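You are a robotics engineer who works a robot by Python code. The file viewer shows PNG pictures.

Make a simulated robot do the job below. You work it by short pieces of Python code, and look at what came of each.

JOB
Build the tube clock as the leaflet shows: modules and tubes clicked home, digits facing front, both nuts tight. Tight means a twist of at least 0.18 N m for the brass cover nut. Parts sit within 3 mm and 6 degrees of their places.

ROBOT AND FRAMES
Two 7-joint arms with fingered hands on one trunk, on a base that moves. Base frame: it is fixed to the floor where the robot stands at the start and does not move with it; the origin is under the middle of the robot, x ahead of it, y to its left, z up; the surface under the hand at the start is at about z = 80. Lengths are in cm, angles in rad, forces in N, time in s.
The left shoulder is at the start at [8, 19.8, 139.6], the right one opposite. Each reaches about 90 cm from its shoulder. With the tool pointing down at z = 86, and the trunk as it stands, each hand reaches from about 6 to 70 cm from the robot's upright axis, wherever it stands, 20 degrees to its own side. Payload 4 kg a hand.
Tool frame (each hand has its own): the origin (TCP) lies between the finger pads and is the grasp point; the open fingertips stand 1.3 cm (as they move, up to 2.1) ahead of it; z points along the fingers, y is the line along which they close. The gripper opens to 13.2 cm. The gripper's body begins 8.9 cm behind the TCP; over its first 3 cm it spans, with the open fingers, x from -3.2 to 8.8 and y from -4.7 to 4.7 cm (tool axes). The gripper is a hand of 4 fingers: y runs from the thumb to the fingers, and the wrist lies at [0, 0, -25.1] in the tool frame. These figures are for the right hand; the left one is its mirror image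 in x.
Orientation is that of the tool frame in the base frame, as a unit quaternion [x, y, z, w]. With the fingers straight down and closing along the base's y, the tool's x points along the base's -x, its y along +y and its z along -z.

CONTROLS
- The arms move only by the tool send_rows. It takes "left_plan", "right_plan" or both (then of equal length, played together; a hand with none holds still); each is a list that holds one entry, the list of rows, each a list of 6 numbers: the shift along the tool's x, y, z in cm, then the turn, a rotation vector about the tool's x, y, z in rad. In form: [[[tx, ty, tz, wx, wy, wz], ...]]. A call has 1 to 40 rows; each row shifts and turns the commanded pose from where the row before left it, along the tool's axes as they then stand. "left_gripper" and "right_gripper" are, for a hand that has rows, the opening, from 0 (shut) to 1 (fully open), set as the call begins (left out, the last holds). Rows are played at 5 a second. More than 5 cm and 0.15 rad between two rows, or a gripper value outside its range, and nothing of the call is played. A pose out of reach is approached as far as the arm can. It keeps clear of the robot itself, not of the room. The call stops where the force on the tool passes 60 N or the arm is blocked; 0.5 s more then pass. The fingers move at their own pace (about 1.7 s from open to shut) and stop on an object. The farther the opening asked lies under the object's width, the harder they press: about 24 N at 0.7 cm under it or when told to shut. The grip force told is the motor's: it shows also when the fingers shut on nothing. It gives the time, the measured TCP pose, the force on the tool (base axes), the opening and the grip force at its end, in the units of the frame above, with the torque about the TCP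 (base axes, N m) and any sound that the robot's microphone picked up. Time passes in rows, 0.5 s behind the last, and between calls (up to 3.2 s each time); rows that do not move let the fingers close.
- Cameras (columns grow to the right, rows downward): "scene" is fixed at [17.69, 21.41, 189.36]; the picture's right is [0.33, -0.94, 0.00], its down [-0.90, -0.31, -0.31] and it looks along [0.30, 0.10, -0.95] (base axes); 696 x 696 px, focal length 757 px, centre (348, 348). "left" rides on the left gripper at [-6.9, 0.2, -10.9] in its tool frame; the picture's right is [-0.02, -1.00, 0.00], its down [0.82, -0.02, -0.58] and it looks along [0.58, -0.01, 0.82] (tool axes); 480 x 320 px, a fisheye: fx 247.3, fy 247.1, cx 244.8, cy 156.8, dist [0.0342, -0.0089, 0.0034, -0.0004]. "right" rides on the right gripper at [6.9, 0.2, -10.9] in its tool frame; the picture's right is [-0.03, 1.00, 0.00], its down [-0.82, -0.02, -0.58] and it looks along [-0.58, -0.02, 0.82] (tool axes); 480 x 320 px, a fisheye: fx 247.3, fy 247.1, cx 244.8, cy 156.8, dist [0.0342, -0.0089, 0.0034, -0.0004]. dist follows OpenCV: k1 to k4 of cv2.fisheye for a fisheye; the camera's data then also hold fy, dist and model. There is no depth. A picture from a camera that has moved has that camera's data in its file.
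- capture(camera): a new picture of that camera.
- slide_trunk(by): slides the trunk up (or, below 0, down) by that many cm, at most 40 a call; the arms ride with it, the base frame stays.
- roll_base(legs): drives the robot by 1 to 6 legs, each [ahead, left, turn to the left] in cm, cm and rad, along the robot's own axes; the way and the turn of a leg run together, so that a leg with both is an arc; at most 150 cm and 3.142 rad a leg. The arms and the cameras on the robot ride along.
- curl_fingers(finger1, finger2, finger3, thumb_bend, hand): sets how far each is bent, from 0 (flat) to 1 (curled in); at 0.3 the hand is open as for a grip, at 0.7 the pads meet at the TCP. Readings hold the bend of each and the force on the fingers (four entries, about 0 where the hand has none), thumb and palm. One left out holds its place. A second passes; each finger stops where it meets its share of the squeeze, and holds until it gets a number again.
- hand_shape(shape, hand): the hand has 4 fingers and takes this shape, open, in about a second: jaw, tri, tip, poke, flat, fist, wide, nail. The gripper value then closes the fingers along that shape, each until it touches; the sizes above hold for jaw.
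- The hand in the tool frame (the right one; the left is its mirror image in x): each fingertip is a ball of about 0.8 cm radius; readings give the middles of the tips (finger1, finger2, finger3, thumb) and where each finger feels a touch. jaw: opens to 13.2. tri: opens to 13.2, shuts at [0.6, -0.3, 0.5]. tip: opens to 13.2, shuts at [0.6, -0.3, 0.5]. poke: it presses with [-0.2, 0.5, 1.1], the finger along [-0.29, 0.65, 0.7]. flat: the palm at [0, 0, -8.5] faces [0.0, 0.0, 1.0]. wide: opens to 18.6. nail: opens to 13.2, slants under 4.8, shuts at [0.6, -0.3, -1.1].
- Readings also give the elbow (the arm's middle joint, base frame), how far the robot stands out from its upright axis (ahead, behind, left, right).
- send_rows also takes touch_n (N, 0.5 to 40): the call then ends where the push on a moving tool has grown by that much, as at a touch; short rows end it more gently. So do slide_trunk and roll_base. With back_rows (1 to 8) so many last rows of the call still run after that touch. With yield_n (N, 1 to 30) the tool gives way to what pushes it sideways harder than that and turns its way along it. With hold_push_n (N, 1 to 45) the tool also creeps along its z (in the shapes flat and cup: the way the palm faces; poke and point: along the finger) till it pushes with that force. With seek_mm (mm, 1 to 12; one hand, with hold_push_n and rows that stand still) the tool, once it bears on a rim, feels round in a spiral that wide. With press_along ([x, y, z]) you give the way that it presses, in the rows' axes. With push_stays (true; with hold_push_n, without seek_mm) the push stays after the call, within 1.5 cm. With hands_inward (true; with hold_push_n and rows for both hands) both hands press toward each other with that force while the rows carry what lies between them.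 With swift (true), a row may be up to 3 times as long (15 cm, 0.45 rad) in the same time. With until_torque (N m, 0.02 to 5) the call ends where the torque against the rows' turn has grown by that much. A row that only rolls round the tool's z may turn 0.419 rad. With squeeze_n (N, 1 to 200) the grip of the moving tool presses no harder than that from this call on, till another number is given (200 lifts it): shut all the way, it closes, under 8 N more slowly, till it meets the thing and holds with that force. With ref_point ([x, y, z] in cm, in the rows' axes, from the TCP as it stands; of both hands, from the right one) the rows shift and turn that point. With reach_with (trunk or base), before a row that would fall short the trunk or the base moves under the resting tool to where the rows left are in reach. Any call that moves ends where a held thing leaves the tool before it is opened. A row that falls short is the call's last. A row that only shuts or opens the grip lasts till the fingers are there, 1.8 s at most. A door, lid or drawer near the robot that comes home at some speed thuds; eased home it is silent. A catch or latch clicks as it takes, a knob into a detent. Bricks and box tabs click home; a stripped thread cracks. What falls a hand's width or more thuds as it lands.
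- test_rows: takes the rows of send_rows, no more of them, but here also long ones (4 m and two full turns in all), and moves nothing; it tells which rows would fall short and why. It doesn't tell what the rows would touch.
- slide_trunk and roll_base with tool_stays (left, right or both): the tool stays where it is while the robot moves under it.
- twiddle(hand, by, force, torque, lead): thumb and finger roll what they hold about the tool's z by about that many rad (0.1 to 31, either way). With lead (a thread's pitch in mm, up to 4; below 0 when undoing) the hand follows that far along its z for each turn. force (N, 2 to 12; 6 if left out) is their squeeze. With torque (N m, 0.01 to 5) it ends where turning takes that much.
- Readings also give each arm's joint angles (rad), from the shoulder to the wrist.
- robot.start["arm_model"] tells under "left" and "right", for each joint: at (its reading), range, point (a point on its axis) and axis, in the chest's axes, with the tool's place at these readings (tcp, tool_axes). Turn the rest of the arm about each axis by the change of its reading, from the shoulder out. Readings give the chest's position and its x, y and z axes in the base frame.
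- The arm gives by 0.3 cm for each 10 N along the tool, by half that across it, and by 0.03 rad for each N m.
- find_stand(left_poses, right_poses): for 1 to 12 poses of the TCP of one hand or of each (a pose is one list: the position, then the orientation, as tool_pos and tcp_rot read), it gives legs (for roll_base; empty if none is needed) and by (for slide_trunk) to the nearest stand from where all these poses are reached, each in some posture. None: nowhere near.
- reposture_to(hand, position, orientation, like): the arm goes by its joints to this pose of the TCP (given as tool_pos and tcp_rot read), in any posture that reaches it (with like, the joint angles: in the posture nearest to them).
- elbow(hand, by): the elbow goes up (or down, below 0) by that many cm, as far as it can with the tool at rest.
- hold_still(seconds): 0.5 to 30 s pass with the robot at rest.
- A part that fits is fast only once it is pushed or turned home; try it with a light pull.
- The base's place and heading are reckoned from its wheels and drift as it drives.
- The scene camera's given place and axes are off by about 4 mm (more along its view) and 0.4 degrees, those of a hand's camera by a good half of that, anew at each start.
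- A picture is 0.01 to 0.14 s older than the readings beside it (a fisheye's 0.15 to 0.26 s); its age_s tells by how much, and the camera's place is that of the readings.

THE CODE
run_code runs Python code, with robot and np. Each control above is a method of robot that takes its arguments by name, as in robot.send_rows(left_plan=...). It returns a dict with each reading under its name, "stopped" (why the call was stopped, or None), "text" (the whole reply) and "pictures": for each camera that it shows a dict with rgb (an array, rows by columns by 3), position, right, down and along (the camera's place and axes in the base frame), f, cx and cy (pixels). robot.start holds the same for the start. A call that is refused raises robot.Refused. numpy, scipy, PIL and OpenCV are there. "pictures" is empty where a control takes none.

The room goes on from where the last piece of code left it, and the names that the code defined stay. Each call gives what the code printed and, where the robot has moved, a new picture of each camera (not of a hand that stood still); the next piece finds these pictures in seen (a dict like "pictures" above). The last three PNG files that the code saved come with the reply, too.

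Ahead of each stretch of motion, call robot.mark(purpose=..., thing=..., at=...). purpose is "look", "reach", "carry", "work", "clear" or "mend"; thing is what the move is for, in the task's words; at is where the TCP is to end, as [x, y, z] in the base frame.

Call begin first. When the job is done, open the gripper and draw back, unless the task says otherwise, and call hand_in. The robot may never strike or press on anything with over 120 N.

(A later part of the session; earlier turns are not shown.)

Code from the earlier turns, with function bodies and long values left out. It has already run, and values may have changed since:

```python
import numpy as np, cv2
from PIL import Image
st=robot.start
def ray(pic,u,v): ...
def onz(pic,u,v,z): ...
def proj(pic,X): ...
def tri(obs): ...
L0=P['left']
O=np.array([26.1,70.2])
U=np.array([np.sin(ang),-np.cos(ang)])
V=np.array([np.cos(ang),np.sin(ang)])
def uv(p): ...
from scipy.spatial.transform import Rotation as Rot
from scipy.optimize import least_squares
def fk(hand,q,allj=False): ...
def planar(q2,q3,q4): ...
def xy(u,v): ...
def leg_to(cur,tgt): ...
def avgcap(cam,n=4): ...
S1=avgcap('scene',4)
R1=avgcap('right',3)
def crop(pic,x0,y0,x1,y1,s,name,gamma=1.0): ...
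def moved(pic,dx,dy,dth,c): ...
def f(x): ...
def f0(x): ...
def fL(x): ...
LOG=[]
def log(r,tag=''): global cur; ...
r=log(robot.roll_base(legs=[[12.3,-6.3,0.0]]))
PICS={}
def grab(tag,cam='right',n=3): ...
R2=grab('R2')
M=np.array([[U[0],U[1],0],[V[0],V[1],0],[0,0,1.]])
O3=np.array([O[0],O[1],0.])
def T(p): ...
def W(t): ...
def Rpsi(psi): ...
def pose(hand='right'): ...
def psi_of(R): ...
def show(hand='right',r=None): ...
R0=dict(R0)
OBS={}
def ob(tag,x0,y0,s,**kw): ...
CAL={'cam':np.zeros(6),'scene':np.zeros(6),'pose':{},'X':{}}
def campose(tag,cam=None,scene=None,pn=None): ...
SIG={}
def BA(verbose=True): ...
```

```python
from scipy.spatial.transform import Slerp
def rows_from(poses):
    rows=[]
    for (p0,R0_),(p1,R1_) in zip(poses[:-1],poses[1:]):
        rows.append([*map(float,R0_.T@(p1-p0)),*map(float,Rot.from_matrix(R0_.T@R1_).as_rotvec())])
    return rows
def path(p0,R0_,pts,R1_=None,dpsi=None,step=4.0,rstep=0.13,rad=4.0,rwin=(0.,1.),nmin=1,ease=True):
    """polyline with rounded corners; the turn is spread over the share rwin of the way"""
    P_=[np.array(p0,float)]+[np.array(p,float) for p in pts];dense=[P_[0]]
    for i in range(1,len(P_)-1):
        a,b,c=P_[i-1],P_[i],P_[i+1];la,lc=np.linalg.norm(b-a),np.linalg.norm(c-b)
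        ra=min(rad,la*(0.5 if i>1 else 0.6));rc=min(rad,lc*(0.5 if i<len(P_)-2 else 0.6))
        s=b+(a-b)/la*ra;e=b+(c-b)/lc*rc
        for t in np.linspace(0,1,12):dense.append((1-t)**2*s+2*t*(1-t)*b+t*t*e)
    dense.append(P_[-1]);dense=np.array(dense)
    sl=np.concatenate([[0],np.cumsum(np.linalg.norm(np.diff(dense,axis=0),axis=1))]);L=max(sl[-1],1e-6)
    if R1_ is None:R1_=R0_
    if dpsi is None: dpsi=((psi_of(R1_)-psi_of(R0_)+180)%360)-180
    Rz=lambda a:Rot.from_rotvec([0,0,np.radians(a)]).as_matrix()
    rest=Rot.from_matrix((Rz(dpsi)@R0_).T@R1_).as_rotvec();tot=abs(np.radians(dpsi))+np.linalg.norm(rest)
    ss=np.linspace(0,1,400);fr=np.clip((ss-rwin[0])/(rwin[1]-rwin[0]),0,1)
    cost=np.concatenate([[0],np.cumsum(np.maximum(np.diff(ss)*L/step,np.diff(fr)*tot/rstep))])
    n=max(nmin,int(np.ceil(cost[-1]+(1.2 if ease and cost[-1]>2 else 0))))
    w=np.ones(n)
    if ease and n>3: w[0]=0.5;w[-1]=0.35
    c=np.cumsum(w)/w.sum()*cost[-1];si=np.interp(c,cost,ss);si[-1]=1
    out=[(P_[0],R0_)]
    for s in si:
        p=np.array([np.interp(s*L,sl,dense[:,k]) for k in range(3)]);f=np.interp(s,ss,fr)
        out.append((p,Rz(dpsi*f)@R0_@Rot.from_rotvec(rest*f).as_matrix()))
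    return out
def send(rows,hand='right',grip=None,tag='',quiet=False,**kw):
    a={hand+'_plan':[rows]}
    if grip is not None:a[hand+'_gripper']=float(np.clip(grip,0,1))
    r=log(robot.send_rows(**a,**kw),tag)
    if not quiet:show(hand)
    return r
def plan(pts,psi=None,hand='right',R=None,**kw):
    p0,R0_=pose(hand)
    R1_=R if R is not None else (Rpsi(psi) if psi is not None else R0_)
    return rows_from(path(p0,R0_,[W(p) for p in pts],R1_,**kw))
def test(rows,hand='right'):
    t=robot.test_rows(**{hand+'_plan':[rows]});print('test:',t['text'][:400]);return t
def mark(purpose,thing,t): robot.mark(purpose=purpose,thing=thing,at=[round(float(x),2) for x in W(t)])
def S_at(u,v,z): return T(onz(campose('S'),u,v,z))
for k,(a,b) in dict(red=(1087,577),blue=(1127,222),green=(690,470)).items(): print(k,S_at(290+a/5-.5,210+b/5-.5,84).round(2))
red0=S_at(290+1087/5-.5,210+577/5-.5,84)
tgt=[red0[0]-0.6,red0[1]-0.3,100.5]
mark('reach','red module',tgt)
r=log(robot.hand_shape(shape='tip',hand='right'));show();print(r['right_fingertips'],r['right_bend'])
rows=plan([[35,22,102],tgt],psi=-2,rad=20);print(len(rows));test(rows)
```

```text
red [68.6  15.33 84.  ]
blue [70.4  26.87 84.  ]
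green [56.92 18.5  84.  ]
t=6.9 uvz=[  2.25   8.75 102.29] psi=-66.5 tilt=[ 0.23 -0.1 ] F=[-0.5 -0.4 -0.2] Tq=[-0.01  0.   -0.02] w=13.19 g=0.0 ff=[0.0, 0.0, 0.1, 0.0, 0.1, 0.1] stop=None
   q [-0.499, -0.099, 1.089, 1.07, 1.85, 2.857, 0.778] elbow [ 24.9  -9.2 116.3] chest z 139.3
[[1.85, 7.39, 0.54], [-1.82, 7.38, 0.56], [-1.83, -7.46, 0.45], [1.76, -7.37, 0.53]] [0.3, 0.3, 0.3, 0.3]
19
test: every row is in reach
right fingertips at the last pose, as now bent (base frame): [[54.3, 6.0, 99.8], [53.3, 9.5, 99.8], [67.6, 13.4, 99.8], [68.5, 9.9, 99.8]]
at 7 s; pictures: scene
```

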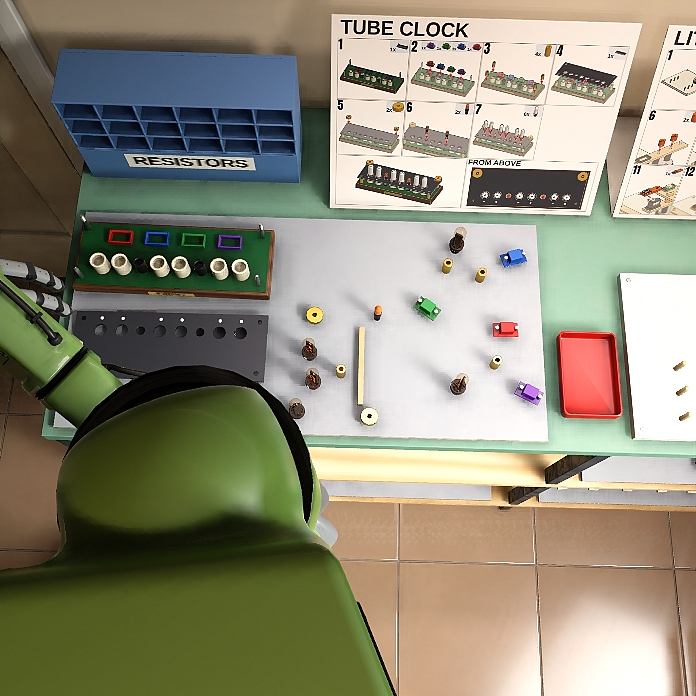

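```python
EST={}
def est_reset(hand='right'):
    p,R=np.array(cur[hand+'_tool_pos']),Rot.from_quat(cur[hand+'_tcp_rot']).as_matrix();EST[hand]=dict(p=p,R=R,var=0.13**2)
def est_update(hand='right',q=0.03,verbose=True):
    e=EST[hand];p,R=np.array(cur[hand+'_tool_pos']),Rot.from_quat(cur[hand+'_tcp_rot']).as_matrix()
    d=p-e['p'];dr=Rot.from_matrix(R@e['R'].T).as_rotvec()
    if verbose:print('   meas-cmd',(M@d).round(2),np.degrees(M@dr).round(2))
    if np.linalg.norm(d)>0.7 or np.linalg.norm(dr)>0.03: est_reset(hand);return
    v=e['var']+q*q;k=v/(v+0.13**2);e['p']=e['p']+k*d;e['R']=Rot.from_rotvec(k*dr).as_matrix()@e['R'];e['var']=(1-k)*v
def pose(hand='right'): return EST[hand]['p'].copy(),EST[hand]['R'].copy()
def send(rows,hand='right',grip=None,tag='',quiet=False,**kw):
    a={hand+'_plan':[rows]}
    if grip is not None:a[hand+'_gripper']=float(np.clip(grip,0,1))
    r=log(robot.send_rows(**a,**kw),tag)
    if not quiet:show(hand)
    e=EST[hand]
    for w in rows:
        e['p']=e['p']+e['R']@np.array(w[:3]);e['R']=e['R']@Rot.from_rotvec(w[3:]).as_matrix()
    if r['stopped'] or any(k in kw for k in('hold_push_n','yield_n')): est_reset(hand)
    else: est_update(hand,verbose=not quiet)
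    return r
def grab(tag,cam='right',n=3):
    p=avgcap(cam,n)
    if cam=='scene':p['tool_pos']=None
    else:
        tp=np.array(cur[cam+'_tool_pos']);tR=Rot.from_quat(cur[cam+'_tcp_rot']).as_matrix()
        ep,eR=pose(cam);Cc,Rc=CAMT[cam]
        p['position']=ep+eR@Cc;Rw=eR@Rc;p['right'],p['down'],p['along']=Rw[:,0],Rw[:,1],Rw[:,2]
        p['tool_pos']=ep;p['tool_R']=eR;p['tips']=np.array(cur[cam+'_fingertips'])
    PICS[tag]=p;return p
def camt(ps):
    C=np.mean([p['tool_R'].T@(p['position']-p['tool_pos']) for p in ps],0)
    Rm=Rot.from_matrix([p['tool_R'].T@np.stack([p['right'],p['down'],p['along']],1) for p in ps]).mean().as_matrix()
    return C,Rm
for p in (R0,R1,R2):print(camt([p])[0].round(3),camt([p])[1].round(4).T.ravel())
L0=dict(L0);L0['tool_pos']=np.array(st['left_tool_pos']);L0['tool_R']=Rot.from_quat(st['left_tcp_rot']).as_matrix()
CAMT={'right':camt([R0,R1,R2]),'left':camt([L0])}
est_reset('right');est_reset('left');EST['right']['p']=(EST['right']['p']+R2['tool_pos'])/2;EST['right']['var']/=2
rows=plan([[35,22,102],tgt],psi=-2,rad=20)
r=send(rows,grip=4.0/13.2);print(r['right_fingertips'],r['right_bend'])
A1=grab('A1');crop(A1,0,0,480,320,3,'a.png')
```

```text
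[  7.012   0.08  -10.836] [-2.470e-02  9.997e-01  1.000e-04 -8.159e-01 -2.010e-02 -5.779e-01
 -5.777e-01 -1.440e-02  8.161e-01]
[  6.82    0.223 -10.949] [-0.0258  0.9997  0.0016 -0.8156 -0.0202 -0.5782 -0.578  -0.0162  0.8159]
[  7.016   0.256 -10.865] [-2.830e-02  9.996e-01 -9.000e-04 -8.151e-01 -2.360e-02 -5.789e-01
 -5.787e-01 -1.560e-02  8.154e-01]
t=11.7 uvz=[ 68.21  14.88 100.23] psi=-2.1 tilt=[-0.03 -0.16] F=[ 0.7  0.1 -0.3] Tq=[0. 0. 0.] w=4.06 g=0.1 ff=[0.1, 0.0, 0.0, 0.1, 0.0, 0.0] stop=None
   q [1.182, -0.112, 1.388, 0.564, 2.281, 2.33, -1.599] elbow [ 47.   -6.8 120.8] chest z 139.02
   >> right joints allow a turn about the tool's z of: [4.887, -1.571]
   meas-cmd [ 0.21 -0.15 -0.27] [-0.16  0.03 -0.06]
[[1.82, 2.73, 0.52], [-1.86, 2.79, 0.49], [-1.8, -2.84, 0.47], [1.81, -2.73, 0.51]] [0.58, 0.58, 0.58, 0.58]
at 12 s; pictures: scene, right, a.png
```

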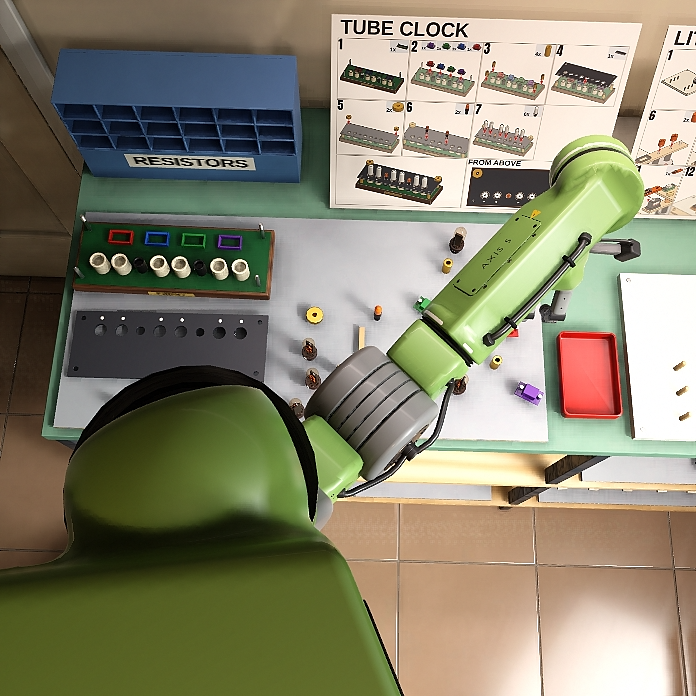

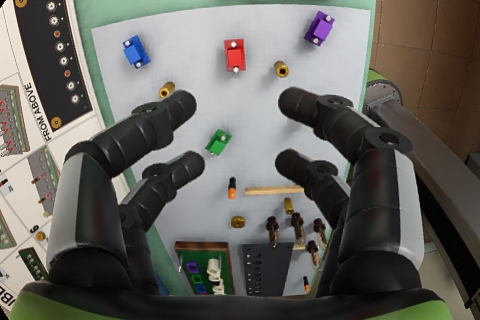

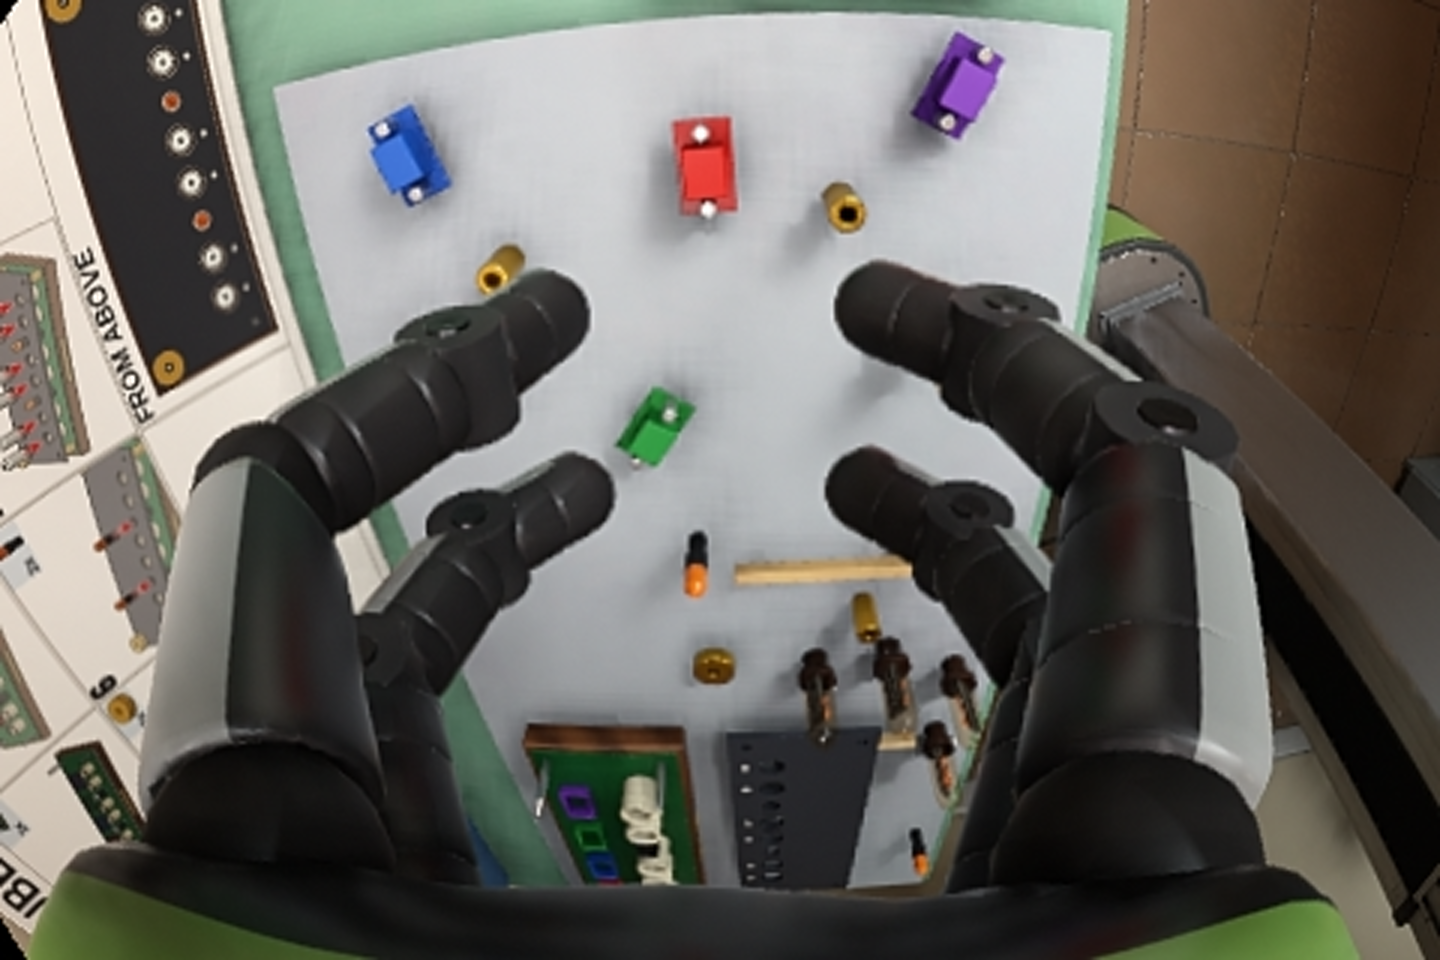

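```python
print(cur['right_shape'])
crop(A1,80,0,380,110,5,'a.png');crop(A1,165,120,345,300,8,'b.png',0.8)
crop(S1,405,235,555,415,8,'c.png')
```

```text
tip
at 12 s; pictures: a.png, b.png, c.png
```

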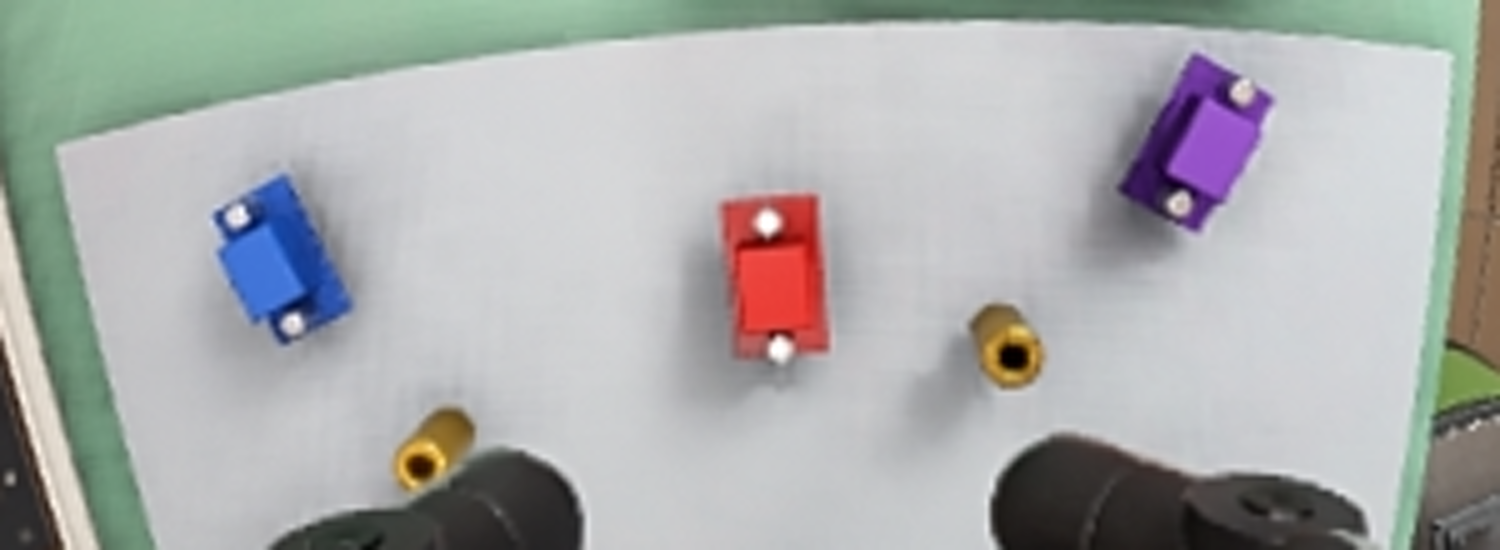

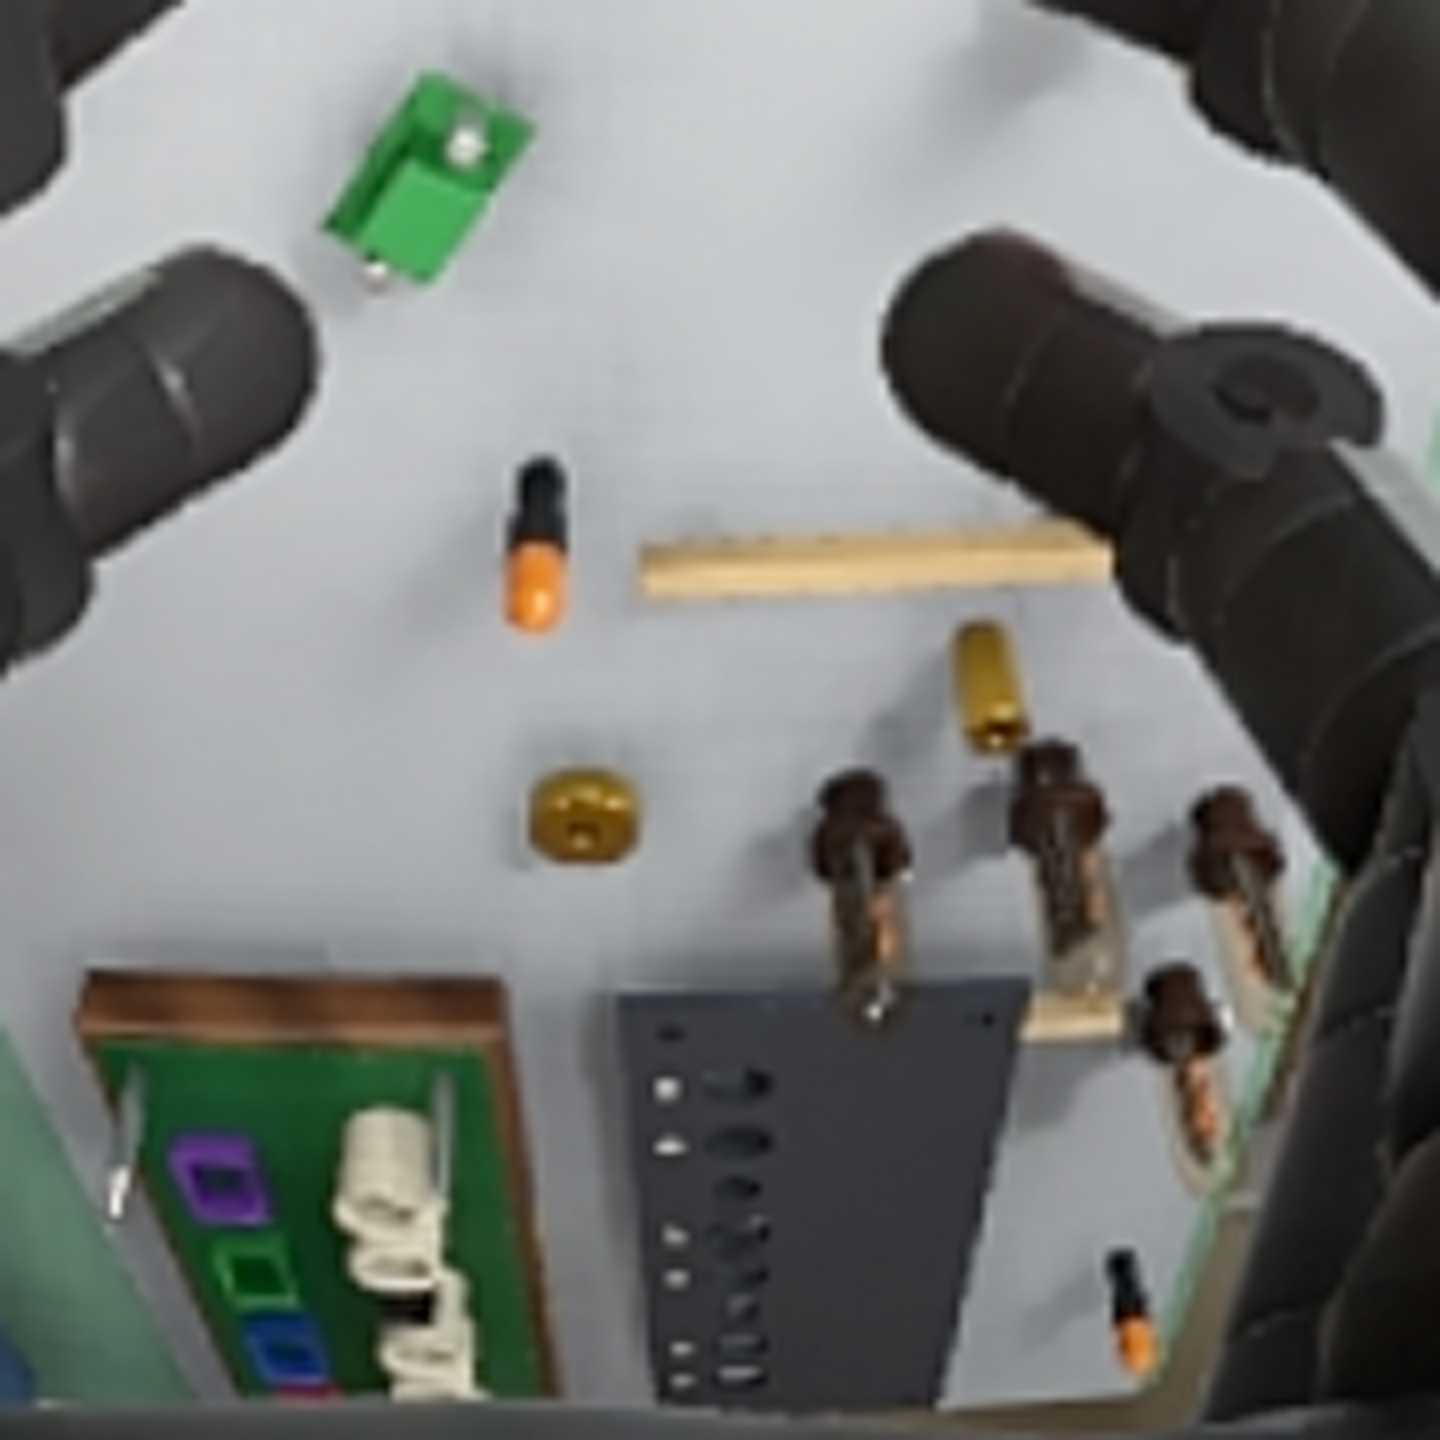

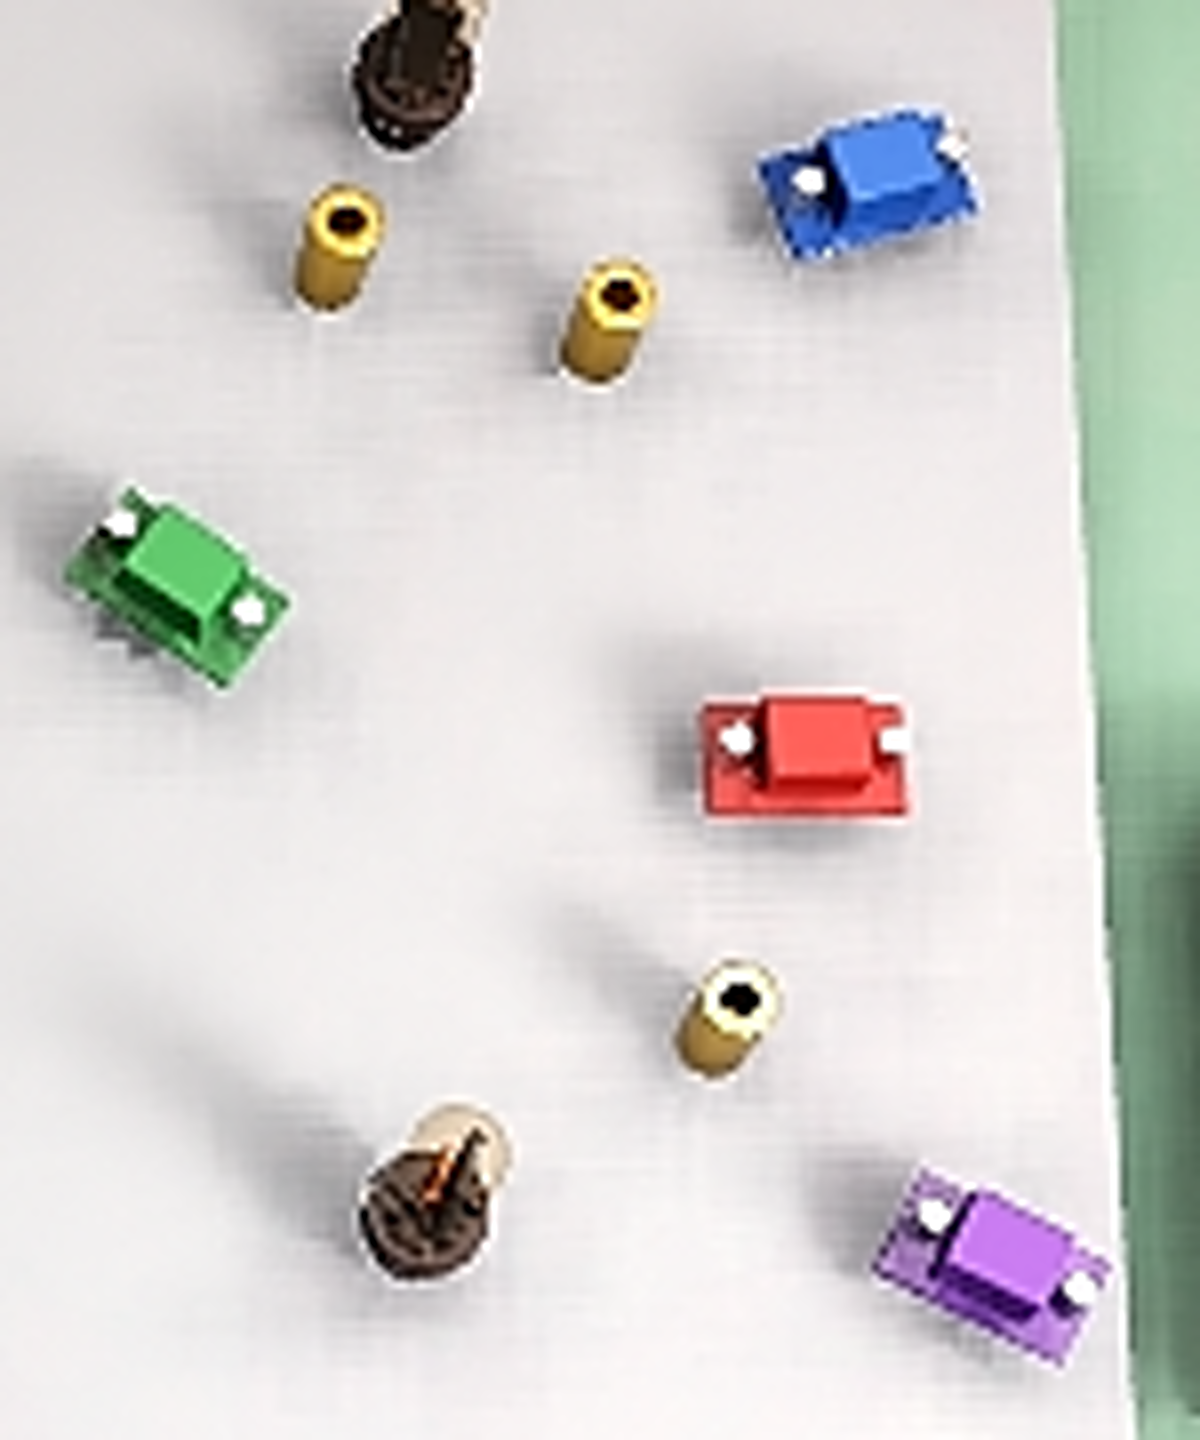

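```python
ob('S',405,235,8,bc1=(808,181),bc2=(953,146),gc1=(120,523),gc2=(247,610),rc1=(737,738),rc2=(895,738),pc1=(934,1215),pc2=(1078,1291),sp1=(346,220),sp2=(620,295),sp3=(740,998),
   rb_fl=(705,815),rb_fr=(908,815),rb_bl=(701,705),rb_br=(904,705),rt_bl=(763,696),rt_br=(868,696),rt_fr=(872,773),rt_fl=(768,773),gb_fr=(225,688),gb_br=(291,600),gb_fl=(63,575))
ob('A1',80,0,5,bc1=(293,323),bc2=(237,214),rc1=(780,348),rc2=(768,221),pc1=(1178,203),pc2=(1242,90),sp2=(421,465),sp3=(1013,356),matBR=(55,147),matFR=(1453,55),
   rb_fl=(829,351),rb_fr=(818,194),rb_bl=(734,357),rb_br=(721,200),rt_bl=(745,331),rt_br=(737,247),rt_fr=(804,243),rt_fl=(811,327))
ob('A1',165,120,8,gc2=(465,146),gc1=(377,271),nut1=(582,832),sp4=(999,738),d6=(667,1086),d5=(669,1143),d4=(676,1236),d3=(676,1277),d2=(681,1348),d1=(683,1381),chBR=(670,1031),tBR=(113,1215),mpurple=(219,1186),mgreen=(254,1276),k6=(386,1210),gb_fr=(536,126),gb_br=(430,69))
ob('R0',220,0,5,pc1=(305,585),pc2=(192,569))
for k in ('tBR','mpurple','mgreen','k6','chBR','nut1','sp4'):SIG[('A1',k)]=2
import inspect
src=inspect.getsource(BA) if False else None
def BA(verbose=True,only=None):
    cnt={}
    for (t,n) in OBS: cnt[n]=cnt.get(n,0)+1
    names=[n for n in cnt if cnt[n]>=2];tags=sorted({t for t,n in OBS if n in names})
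    ht=[t for t in tags if PICS[t].get('tool_pos') is not None]
    for n in names:
        if n not in CAL['X']:
            t=[t for t in tags if (t,n) in OBS][-1];CAL['X'][n]=onz(campose(t),*OBS[(t,n)],83)
    x0=np.concatenate([CAL['cam'],CAL['scene']]+[CAL['pose'].get(t,np.zeros(6)) for t in ht]+[CAL['X'][n] for n in names])
    o=12+6*len(ht);by={t:[i for i,n in enumerate(names) if (t,n) in OBS] for t in tags}
    ov={t:np.array([OBS[(t,names[i])] for i in by[t]]) for t in tags}
    sg={t:np.array([SIG.get((t,names[i]),SIG.get(names[i],1.0)) for i in by[t]])[:,None]*(0.3 if t=='S' else 0.4) for t in tags}
    def f(x):
        X=x[o:].reshape(-1,3);res=[]
        for t in tags:
            pn=x[12+6*ht.index(t):18+6*ht.index(t)] if t in ht else None
            res.append(((np.atleast_2d(proj(campose(t,x[:6],x[6:12],pn),X[by[t]]))-ov[t])/sg[t]).ravel())
        res.append(x[:6]/np.array([.3,.3,.3,.005,.005,.005]));res.append(x[6:12]/np.array([1.5,1.5,1,.012,.012,.02]))
        for i,t in enumerate(ht):
            s=[1,1,.1,.004,.004,.02] if t in('R0','R1') else [.1,.1,.1,.003,.003,.003]
            res.append(x[12+6*i:18+6*i]/np.array(s))
        return np.concatenate(res)
    s=least_squares(f,x0,loss='soft_l1',f_scale=2.0,x_scale='jac',max_nfev=25);x=s.x
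    CAL['cam']=x[:6];CAL['scene']=x[6:12]
    for i,t in enumerate(ht):CAL['pose'][t]=x[12+6*i:18+6*i]
    for i,n in enumerate(names):CAL['X'][n]=x[o+3*i:o+3*i+3]
    cov=np.linalg.inv(s.jac.T@s.jac);sd=np.sqrt(np.diag(cov))
    print('cam',x[:3].round(2),np.degrees(x[3:6]).round(2),'sd',sd[:3].round(2),np.degrees(sd[3:6]).round(2));print('scene',x[6:9].round(2),np.degrees(x[9:12]).round(2))
    if verbose:
        for t in ht:print(t,(M@CAL['pose'][t][:3]).round(2),np.degrees(M@CAL['pose'][t][3:]).round(2))
        for i,n in enumerate(names):
            e={t:np.abs(proj(campose(t),CAL['X'][n])-OBS[(t,n)]).max().round(1) for t in tags if (t,n) in OBS}
            bad={k:float(v) for k,v in e.items() if v>0.9}
            if only is None or n in only or bad: print(n,T(CAL['X'][n]).round(2),sd[o+3*i:o+3*i+3].round(2),bad or '')
BA()
c=robot.capture(camera='right')['pictures']['right']
print(T(np.array(c['position'])-pose()[1]@np.array([6.9,.2,-10.9])),T(pose()[0]),T(cur['right_tool_pos']))
```

```text
cam [-0.34  0.11  0.  ] [-0.16  0.06 -0.38] sd [0.28 0.25 0.29] [0.16 0.17 0.24]
scene [-0.32 -1.09  0.03] [-0.44 -0.25 -0.65]
A1 [-0.   -0.03 -0.04] [-0.06 -0.06  0.08]
R0 [ 0.43 -0.34  0.02] [ 0.05  0.08 -0.94]
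R1 [ 0.23  0.19 -0.01] [ 0.01  0.04 -0.27]
R2 [-0.01  0.03  0.04] [ 0.02 -0.07  0.06]
d1 [ 7.88 16.47 82.  ] [0.25 0.23 0.38] 
d2 [11.07 16.42 82.07] [0.25 0.22 0.37] 
d3 [16.86 16.32 82.27] [0.24 0.22 0.36] 
d4 [20.03 16.25 82.39] [0.23 0.22 0.36] 
d5 [25.8  16.17 82.53] [0.23 0.22 0.36] 
d6 [28.99 16.13 82.65] [0.22 0.22 0.36] 
chFR [31.66  8.07 82.56] [0.25 0.25 0.36] 
chFL [ 4.95  8.39 81.99] [0.28 0.25 0.39] 
chBL [ 5.09 16.38 81.95] [0.26 0.23 0.39] 
chBR [31.79 16.01 82.77] [0.23 0.23 0.4 ] 
nut1 [39.95 17.43 82.6 ] [0.21 0.22 0.36] 
chl1 [13.9  14.47 82.13] [0.25 0.22 0.37] 
chl2 [22.89 14.32 82.39] [0.24 0.22 0.37] 
k1 [ 7.61 23.96 86.23] [0.24 0.21 0.37] 
k2 [10.82 23.86 86.31] [0.23 0.21 0.37] 
k5 [25.53 23.57 86.21] [0.21 0.2  0.36] 
k6 [28.72 23.46 86.16] [0.2  0.2  0.36] 
l1 [13.67 23.84 86.12] [0.23 0.2  0.37] 
tFL [ 4.78 22.28 87.23] [0.25 0.22 0.37] 
tFR [31.46 21.68 87.01] [0.21 0.2  0.35] 
tBL [ 4.99 30.3  88.04] [0.24 0.21 0.37] 
tBR [31.69 29.57 88.11] [0.18 0.18 0.36] 
fBL [ 5.02 30.16 83.66] [0.24 0.22 0.41] 
fBR [31.65 29.6  83.56] [0.19 0.18 0.38] 
fFL [ 4.75 22.33 83.34] [0.25 0.23 0.41] 
fFR [31.33 21.61 83.64] [0.21 0.2  0.37] 
mred [ 9.92 28.98 84.33] [0.23 0.2  0.39] 
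mgreen [21.12 28.64 84.33] [0.22 0.2  0.43] 
mpurple [26.7  28.47 84.36] [0.21 0.2  0.42] 
nut2 [48.39  2.02 82.58] [0.27 0.29 0.37] 
matFR [74.34 -0.88 81.25] [0.31 0.34 0.36] 
matBR [74.62 34.08 81.2 ] [0.27 0.26 0.41] 
sp3 [67.01 10.53 83.9 ] [0.26 0.29 0.35] 
sp4 [44.14  8.61 84.06] [0.24 0.26 0.36] 
sp2 [65.32 24.55 83.85] [0.22 0.25 0.36] 
bc1 [69.13 27.25 83.38] [0.23 0.26 0.38] 
bc2 [71.97 28.09 83.36] [0.25 0.26 0.4 ] 
gc1 [55.81 19.89 83.32] [0.22 0.24 0.36] 
gc2 [58.18 18.15 83.32] [0.22 0.25 0.36] 
rc1 [67.28 15.78 83.4 ] [0.24 0.28 0.37] 
rc2 [70.23 15.85 83.39] [0.25 0.28 0.37] 
pc1 [70.44  6.68 83.35] [0.28 0.31 0.35] 
pc2 [73.07  5.3  83.27] [0.28 0.32 0.36] 
rb_fl [66.84 14.67 82.26] [0.25 0.28 0.37] 
rb_fr [70.64 14.72 82.34] [0.25 0.29 0.37] 
rb_bl [66.85 16.9  82.24] [0.24 0.27 0.37] 
rb_br [70.66 16.91 82.4 ] [0.25 0.28 0.38] 
rt_bl [67.77 16.55 83.58] [0.24 0.28 0.37] 
rt_br [69.72 16.57 83.63] [0.25 0.28 0.37] 
rt_fr [69.72 15.08 83.58] [0.25 0.28 0.37] 
rt_fl [67.78 15.04 83.59] [0.25 0.28 0.36] 
gb_fr [57.87 17.02 82.22] [0.23 0.25 0.36] 
gb_br [59.14 18.72 82.38] [0.22 0.25 0.36] 
[ 68.0416088   14.87871924 100.16074159] [ 68.07516578  14.97382154 100.40382857] [ 68.21066412  14.87722086 100.23      ]
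at 12 s; pictures: none, as the robot has not moved
```

```python
mark('reach','red module',T(pose()[0])+[0,0,-7.5])
r=log(robot.slide_trunk(by=-7.5));show()
EST['right']['p'][2]-=7.5;EST['left']['p'][2]-=7.5;est_update('right',q=0.06);est_update('left')
A2=grab('A2')
def view(pic,box=None,s=4,name='a.png',pts=None,lines=None,gamma=1.0):
    im=pic['rgb'];box=box or (0,0,im.shape[1],im.shape[0]);x0,y0,x1,y1=[int(b) for b in box]
    x0=max(x0,0);y0=max(y0,0)
    c=cv2.resize(np.ascontiguousarray(im[y0:y1,x0:x1]),None,fx=s,fy=s,interpolation=cv2.INTER_CUBIC)
    if gamma!=1:c=(255*(c/255.)**gamma).astype(np.uint8)
    f=lambda q:((np.atleast_2d(q)+.5-[x0,y0])*s-.5)
    for L in lines or []:
        col=(0,255,255)
        if isinstance(L,tuple):L,col=L
        cv2.polylines(c,[np.round(f(proj(pic,L))*16).astype(np.int32)],False,col,1,cv2.LINE_AA,4)
    for X in pts or []:
        q=f(proj(pic,X))[0];cv2.drawMarker(c,tuple(int(round(v)) for v in q),(255,0,255),cv2.MARKER_CROSS,9,1)
    if name:Image.fromarray(c).save(name)
    return c
def ball(pic,C,rr):
    d=C-pic['position'];D=np.linalg.norm(d);d=d/D;a=np.cross(d,[0.3,0.2,1]);a/=np.linalg.norm(a);b=np.cross(d,a)
    t=np.linspace(0,2*np.pi,73)[:,None];k=rr/D
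    return C-d*rr*k+rr*np.sqrt(1-k*k)*(np.cos(t)*a+np.sin(t)*b)
p=campose('A2')
view(p,(140,40,340,200),7,'b.png',lines=[ball(p,p['tool_pos']+p['tool_R']@t,0.8) for t in p['tips']],pts=[CAL['X'][k] for k in('rc1','rc2','sp3','gc1','gc2')],gamma=.7)
view(p,None,3,'a.png',pts=[CAL['X'][k] for k in CAL['X']])
```

```text
t=13.2 uvz=[68.23 14.91 92.76] psi=-2.1 tilt=[-0.03 -0.16] F=[-0.5  0.9  0.3] Tq=[-0.04 -0.02  0.  ] w=4.06 g=0.1 ff=[0.0, 0.1, 0.0, 0.0, 0.0, 0.0] stop=None
   q [1.183, -0.11, 1.367, 0.576, 2.288, 2.32, -1.593] elbow [ 46.7  -6.7 113.4] chest z 132.07
   meas-cmd [ 0.16 -0.06 -0.14] [-0.1   0.02 -0.04]
   meas-cmd [0.1  0.04 0.17] [-0.12  0.11 -0.  ]
at 13 s; pictures: scene, right, left, b.png, a.png
```

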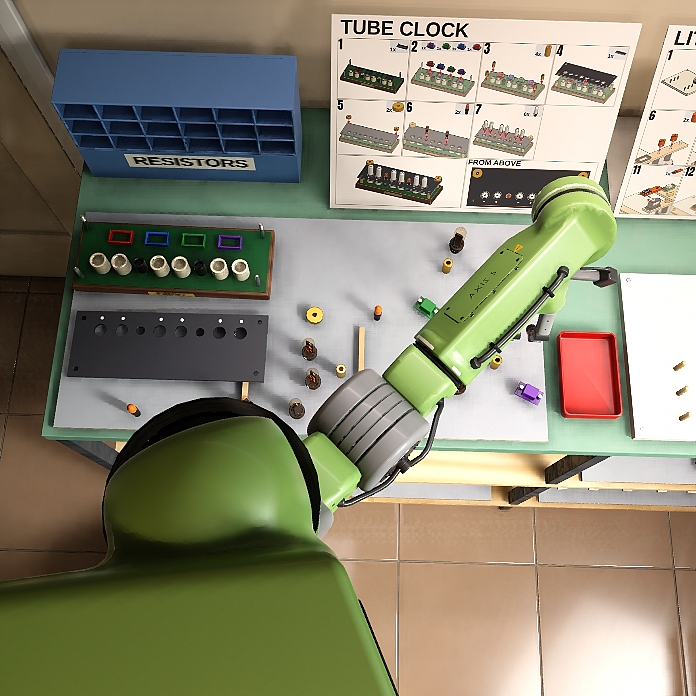

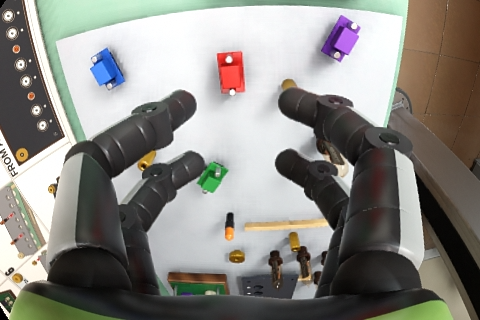

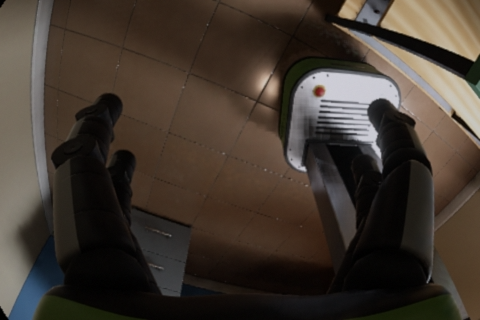

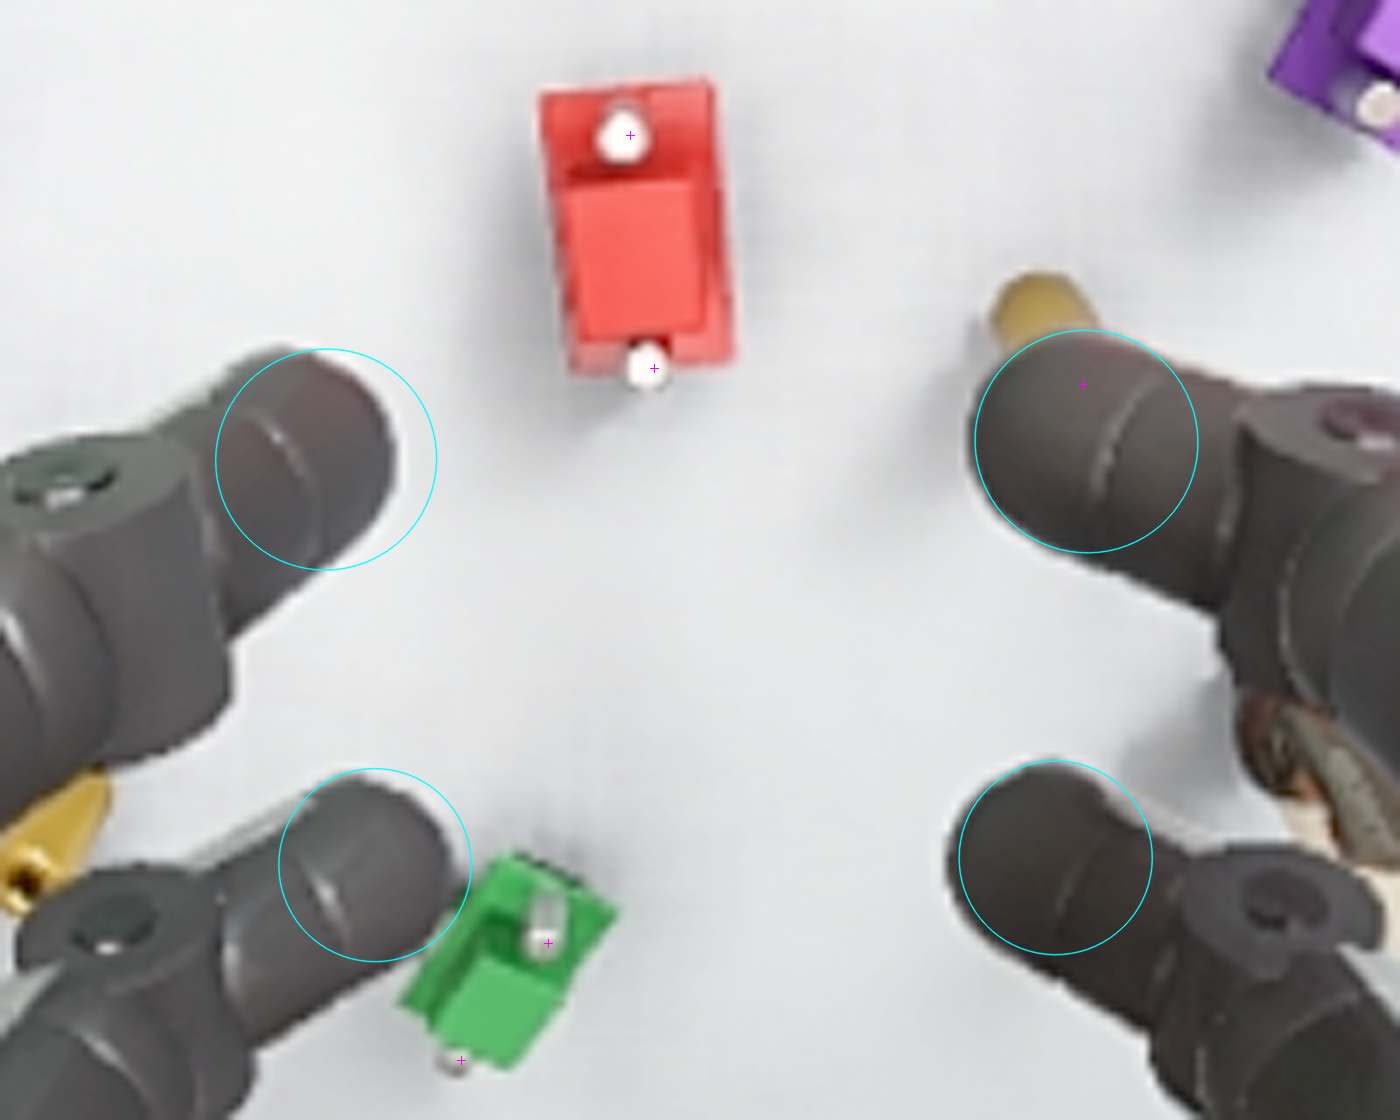

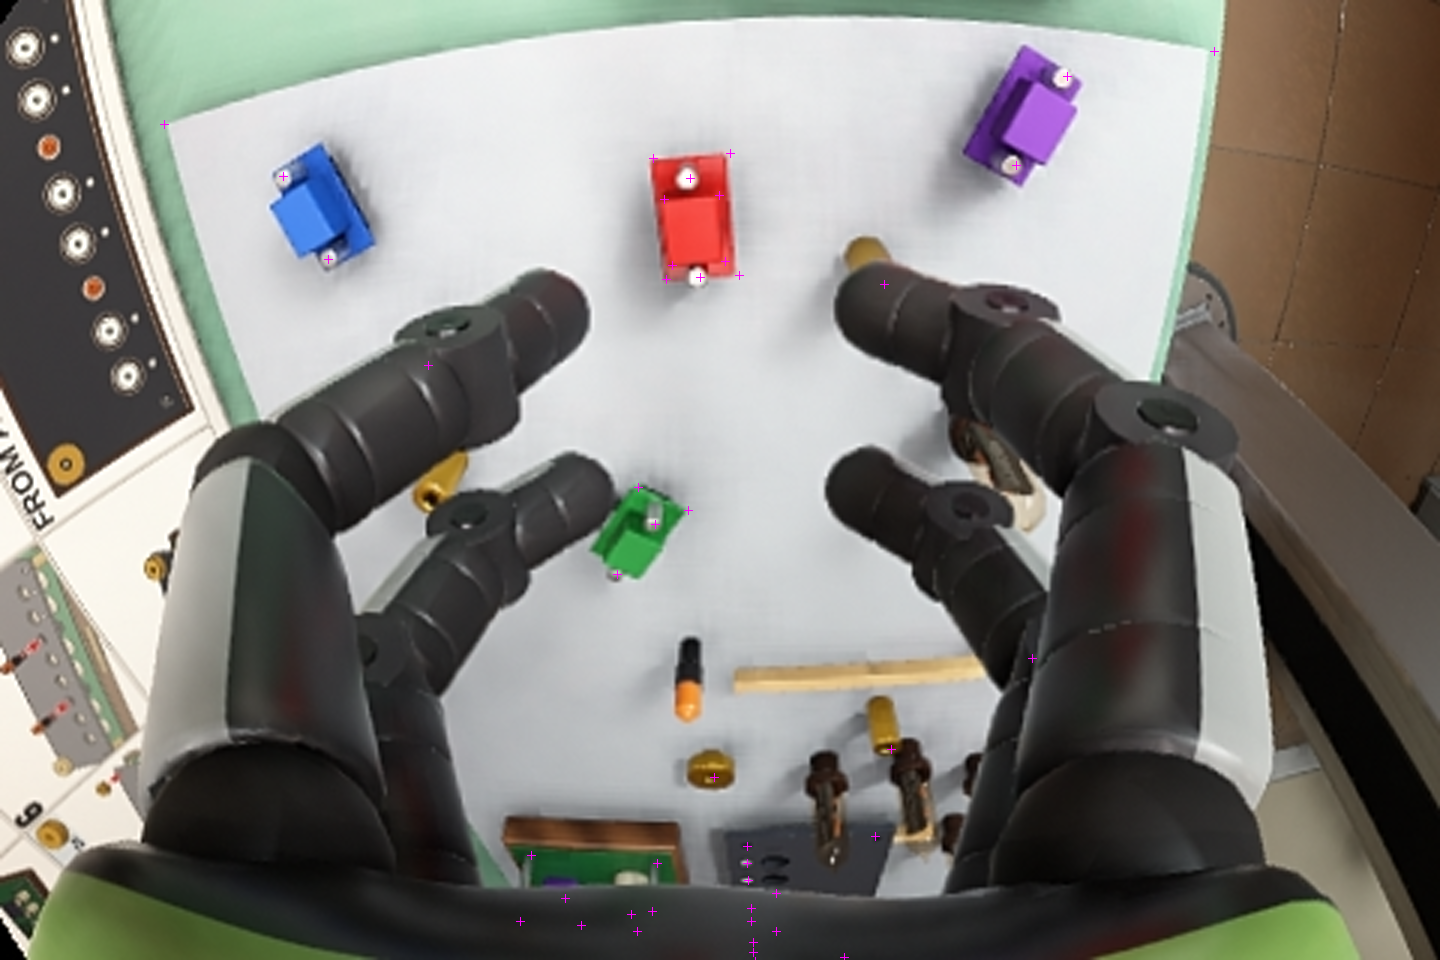

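```python
from scipy.ndimage import map_coordinates,gaussian_filter
def prep(pic,gamma=0.75):
    im=(pic['rgb'].astype(float)/255)**gamma
    return np.stack([gaussian_filter(im[...,c],0.5) for c in range(3)],-1)
def samp(im,q): return np.stack([map_coordinates(im[...,c],[q[...,1],q[...,0]],order=1,mode='nearest') for c in range(im.shape[2])],-1)
def edgefit(pics,model,x0,sig=None,Rs=(3,2,1.5,1.2),thr=0.015,verbose=True,skip=None):
    """model(x,pic)->list of 3D polylines"""
    x=np.array(x0,float);xp=x.copy();ims=[prep(p) for p in pics]
    for R_ in Rs:
        tg=[]
        for p,im in zip(pics,ims):
            Ls=model(x,p);Q=[np.atleast_2d(proj(p,L)) for L in Ls]
            N=np.concatenate([np.gradient(q,axis=0) for q in Q]);Q=np.concatenate(Q)
            N=np.stack([N[:,1],-N[:,0]],1);N/=np.linalg.norm(N,axis=1,keepdims=True)+1e-9
            s=np.arange(-R_,R_+.01,.1);G=Q[:,None]+s[None,:,None]*N[:,None]
            g=np.linalg.norm(samp(im,G+.5*N[:,None])-samp(im,G-.5*N[:,None]),axis=-1)
            i=np.argmax(g*np.exp(-.5*(s/(1.5*R_))**2),1);gm=g[np.arange(len(i)),i]
            # centroid round the peak
            wv=np.clip(g-0.6*gm[:,None],0,None)*(np.abs(s[None]-s[i][:,None])<1.0);so=(wv*s).sum(1)/(wv.sum(1)+1e-9)
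            w=np.clip(gm/0.08,0,1)*(gm>thr)*(i>0)*(i<len(s)-1)
            H,W_=im.shape[:2];w=w*((Q[:,0]>2)&(Q[:,0]<W_-3)&(Q[:,1]>2)&(Q[:,1]<H-3))
            if skip is not None:w=w*~skip(p,Q)
            tg.append((Q+so[:,None]*N,N,w))
        def f(x):
            r=[]
            for p,(Tq,N,w) in zip(pics,tg):
                Q=np.concatenate([np.atleast_2d(proj(p,L)) for L in model(x,p)]);r.append(((Q-Tq)*N).sum(1)*w)
            if sig is not None:r.append((x-xp)/np.array(sig)*0.5)
            return np.concatenate(r)
        s_=least_squares(f,x,loss='cauchy',f_scale=0.4);x=s_.x
    if verbose:
        n=sum((t[2]>0.3).sum() for t in tg);tot=sum(len(t[2]) for t in tg);res=s_.fun[:tot][np.concatenate([t[2] for t in tg])>0.3]
        print('fit',x.round(3),'n',n,'/',tot,'med',np.median(np.abs(res)).round(2))
    return x
def seg(a,b,n=10,m=0.12): return np.array(a)+np.linspace(m,1-m,n)[:,None]*(np.array(b)-np.array(a))
def circ(C,r,R=np.eye(3),a0=0,a1=360,n=24):
    t=np.radians(np.linspace(a0,a1,n));return np.array(C)+r*(np.cos(t)[:,None]*R[:,0]+np.sin(t)[:,None]*R[:,1])
def ballarc(pic,C,rr,dirv,half=70,n=21):
    d=C-pic['position'];D=np.linalg.norm(d);d=d/D;a=dirv-d*(dirv@d);a/=np.linalg.norm(a);b=np.cross(d,a)
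    t=np.radians(np.linspace(-half,half,n))[:,None];k=rr/D
    return C-d*rr*k+rr*np.sqrt(1-k*k)*(np.cos(t)*a+np.sin(t)*b)
def tips_nom(w): y=w/2+0.8;return np.array([[1.8,y,.5],[-1.8,y,.5],[-1.8,-y,.5],[1.8,-y,.5]])
def fit_tips(tag,w,free_r=True):
    p=campose(tag);out=[]
    for t in tips_nom(w):
        dirv=p['tool_R']@np.array([0,-np.sign(t[1])*0.8,0.6])
        m=lambda x,pp:[ballarc(pp,p['tool_pos']+p['tool_R']@(t+[x[0],x[1],0]),x[2],dirv,75)]
        x=edgefit([p],m,[0,-.12,.8],sig=[.3,.3,.05 if free_r else .002],Rs=(5,3,2,1.5));out.append(t+[x[0],x[1],0])
    return np.array(out)
for tg_ in('A1','A2'):print(fit_tips(tg_,4.0).round(2))
```

```text
fit [ 0.057 -0.121  0.781] n 21 / 21 med 0.17
fit [-0.091 -0.075  0.806] n 21 / 21 med 0.22
fit [-0.106 -0.168  0.802] n 21 / 21 med 0.1
fit [ 0.036 -0.189  0.791] n 21 / 21 med 0.11
[[ 1.86  2.68  0.5 ]
 [-1.89  2.73  0.5 ]
 [-1.91 -2.97  0.5 ]
 [ 1.84 -2.99  0.5 ]]
fit [ 0.035 -0.162  0.762] n 21 / 21 med 0.1
fit [-0.122 -0.096  0.807] n 21 / 21 med 0.22
fit [-0.124 -0.198  0.793] n 20 / 21 med 0.14
fit [ 0.027 -0.228  0.793] n 21 / 21 med 0.14
[[ 1.84  2.64  0.5 ]
 [-1.92  2.7   0.5 ]
 [-1.92 -3.    0.5 ]
 [ 1.83 -3.03  0.5 ]]
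at 13 s; pictures: none, as the robot has not moved
```

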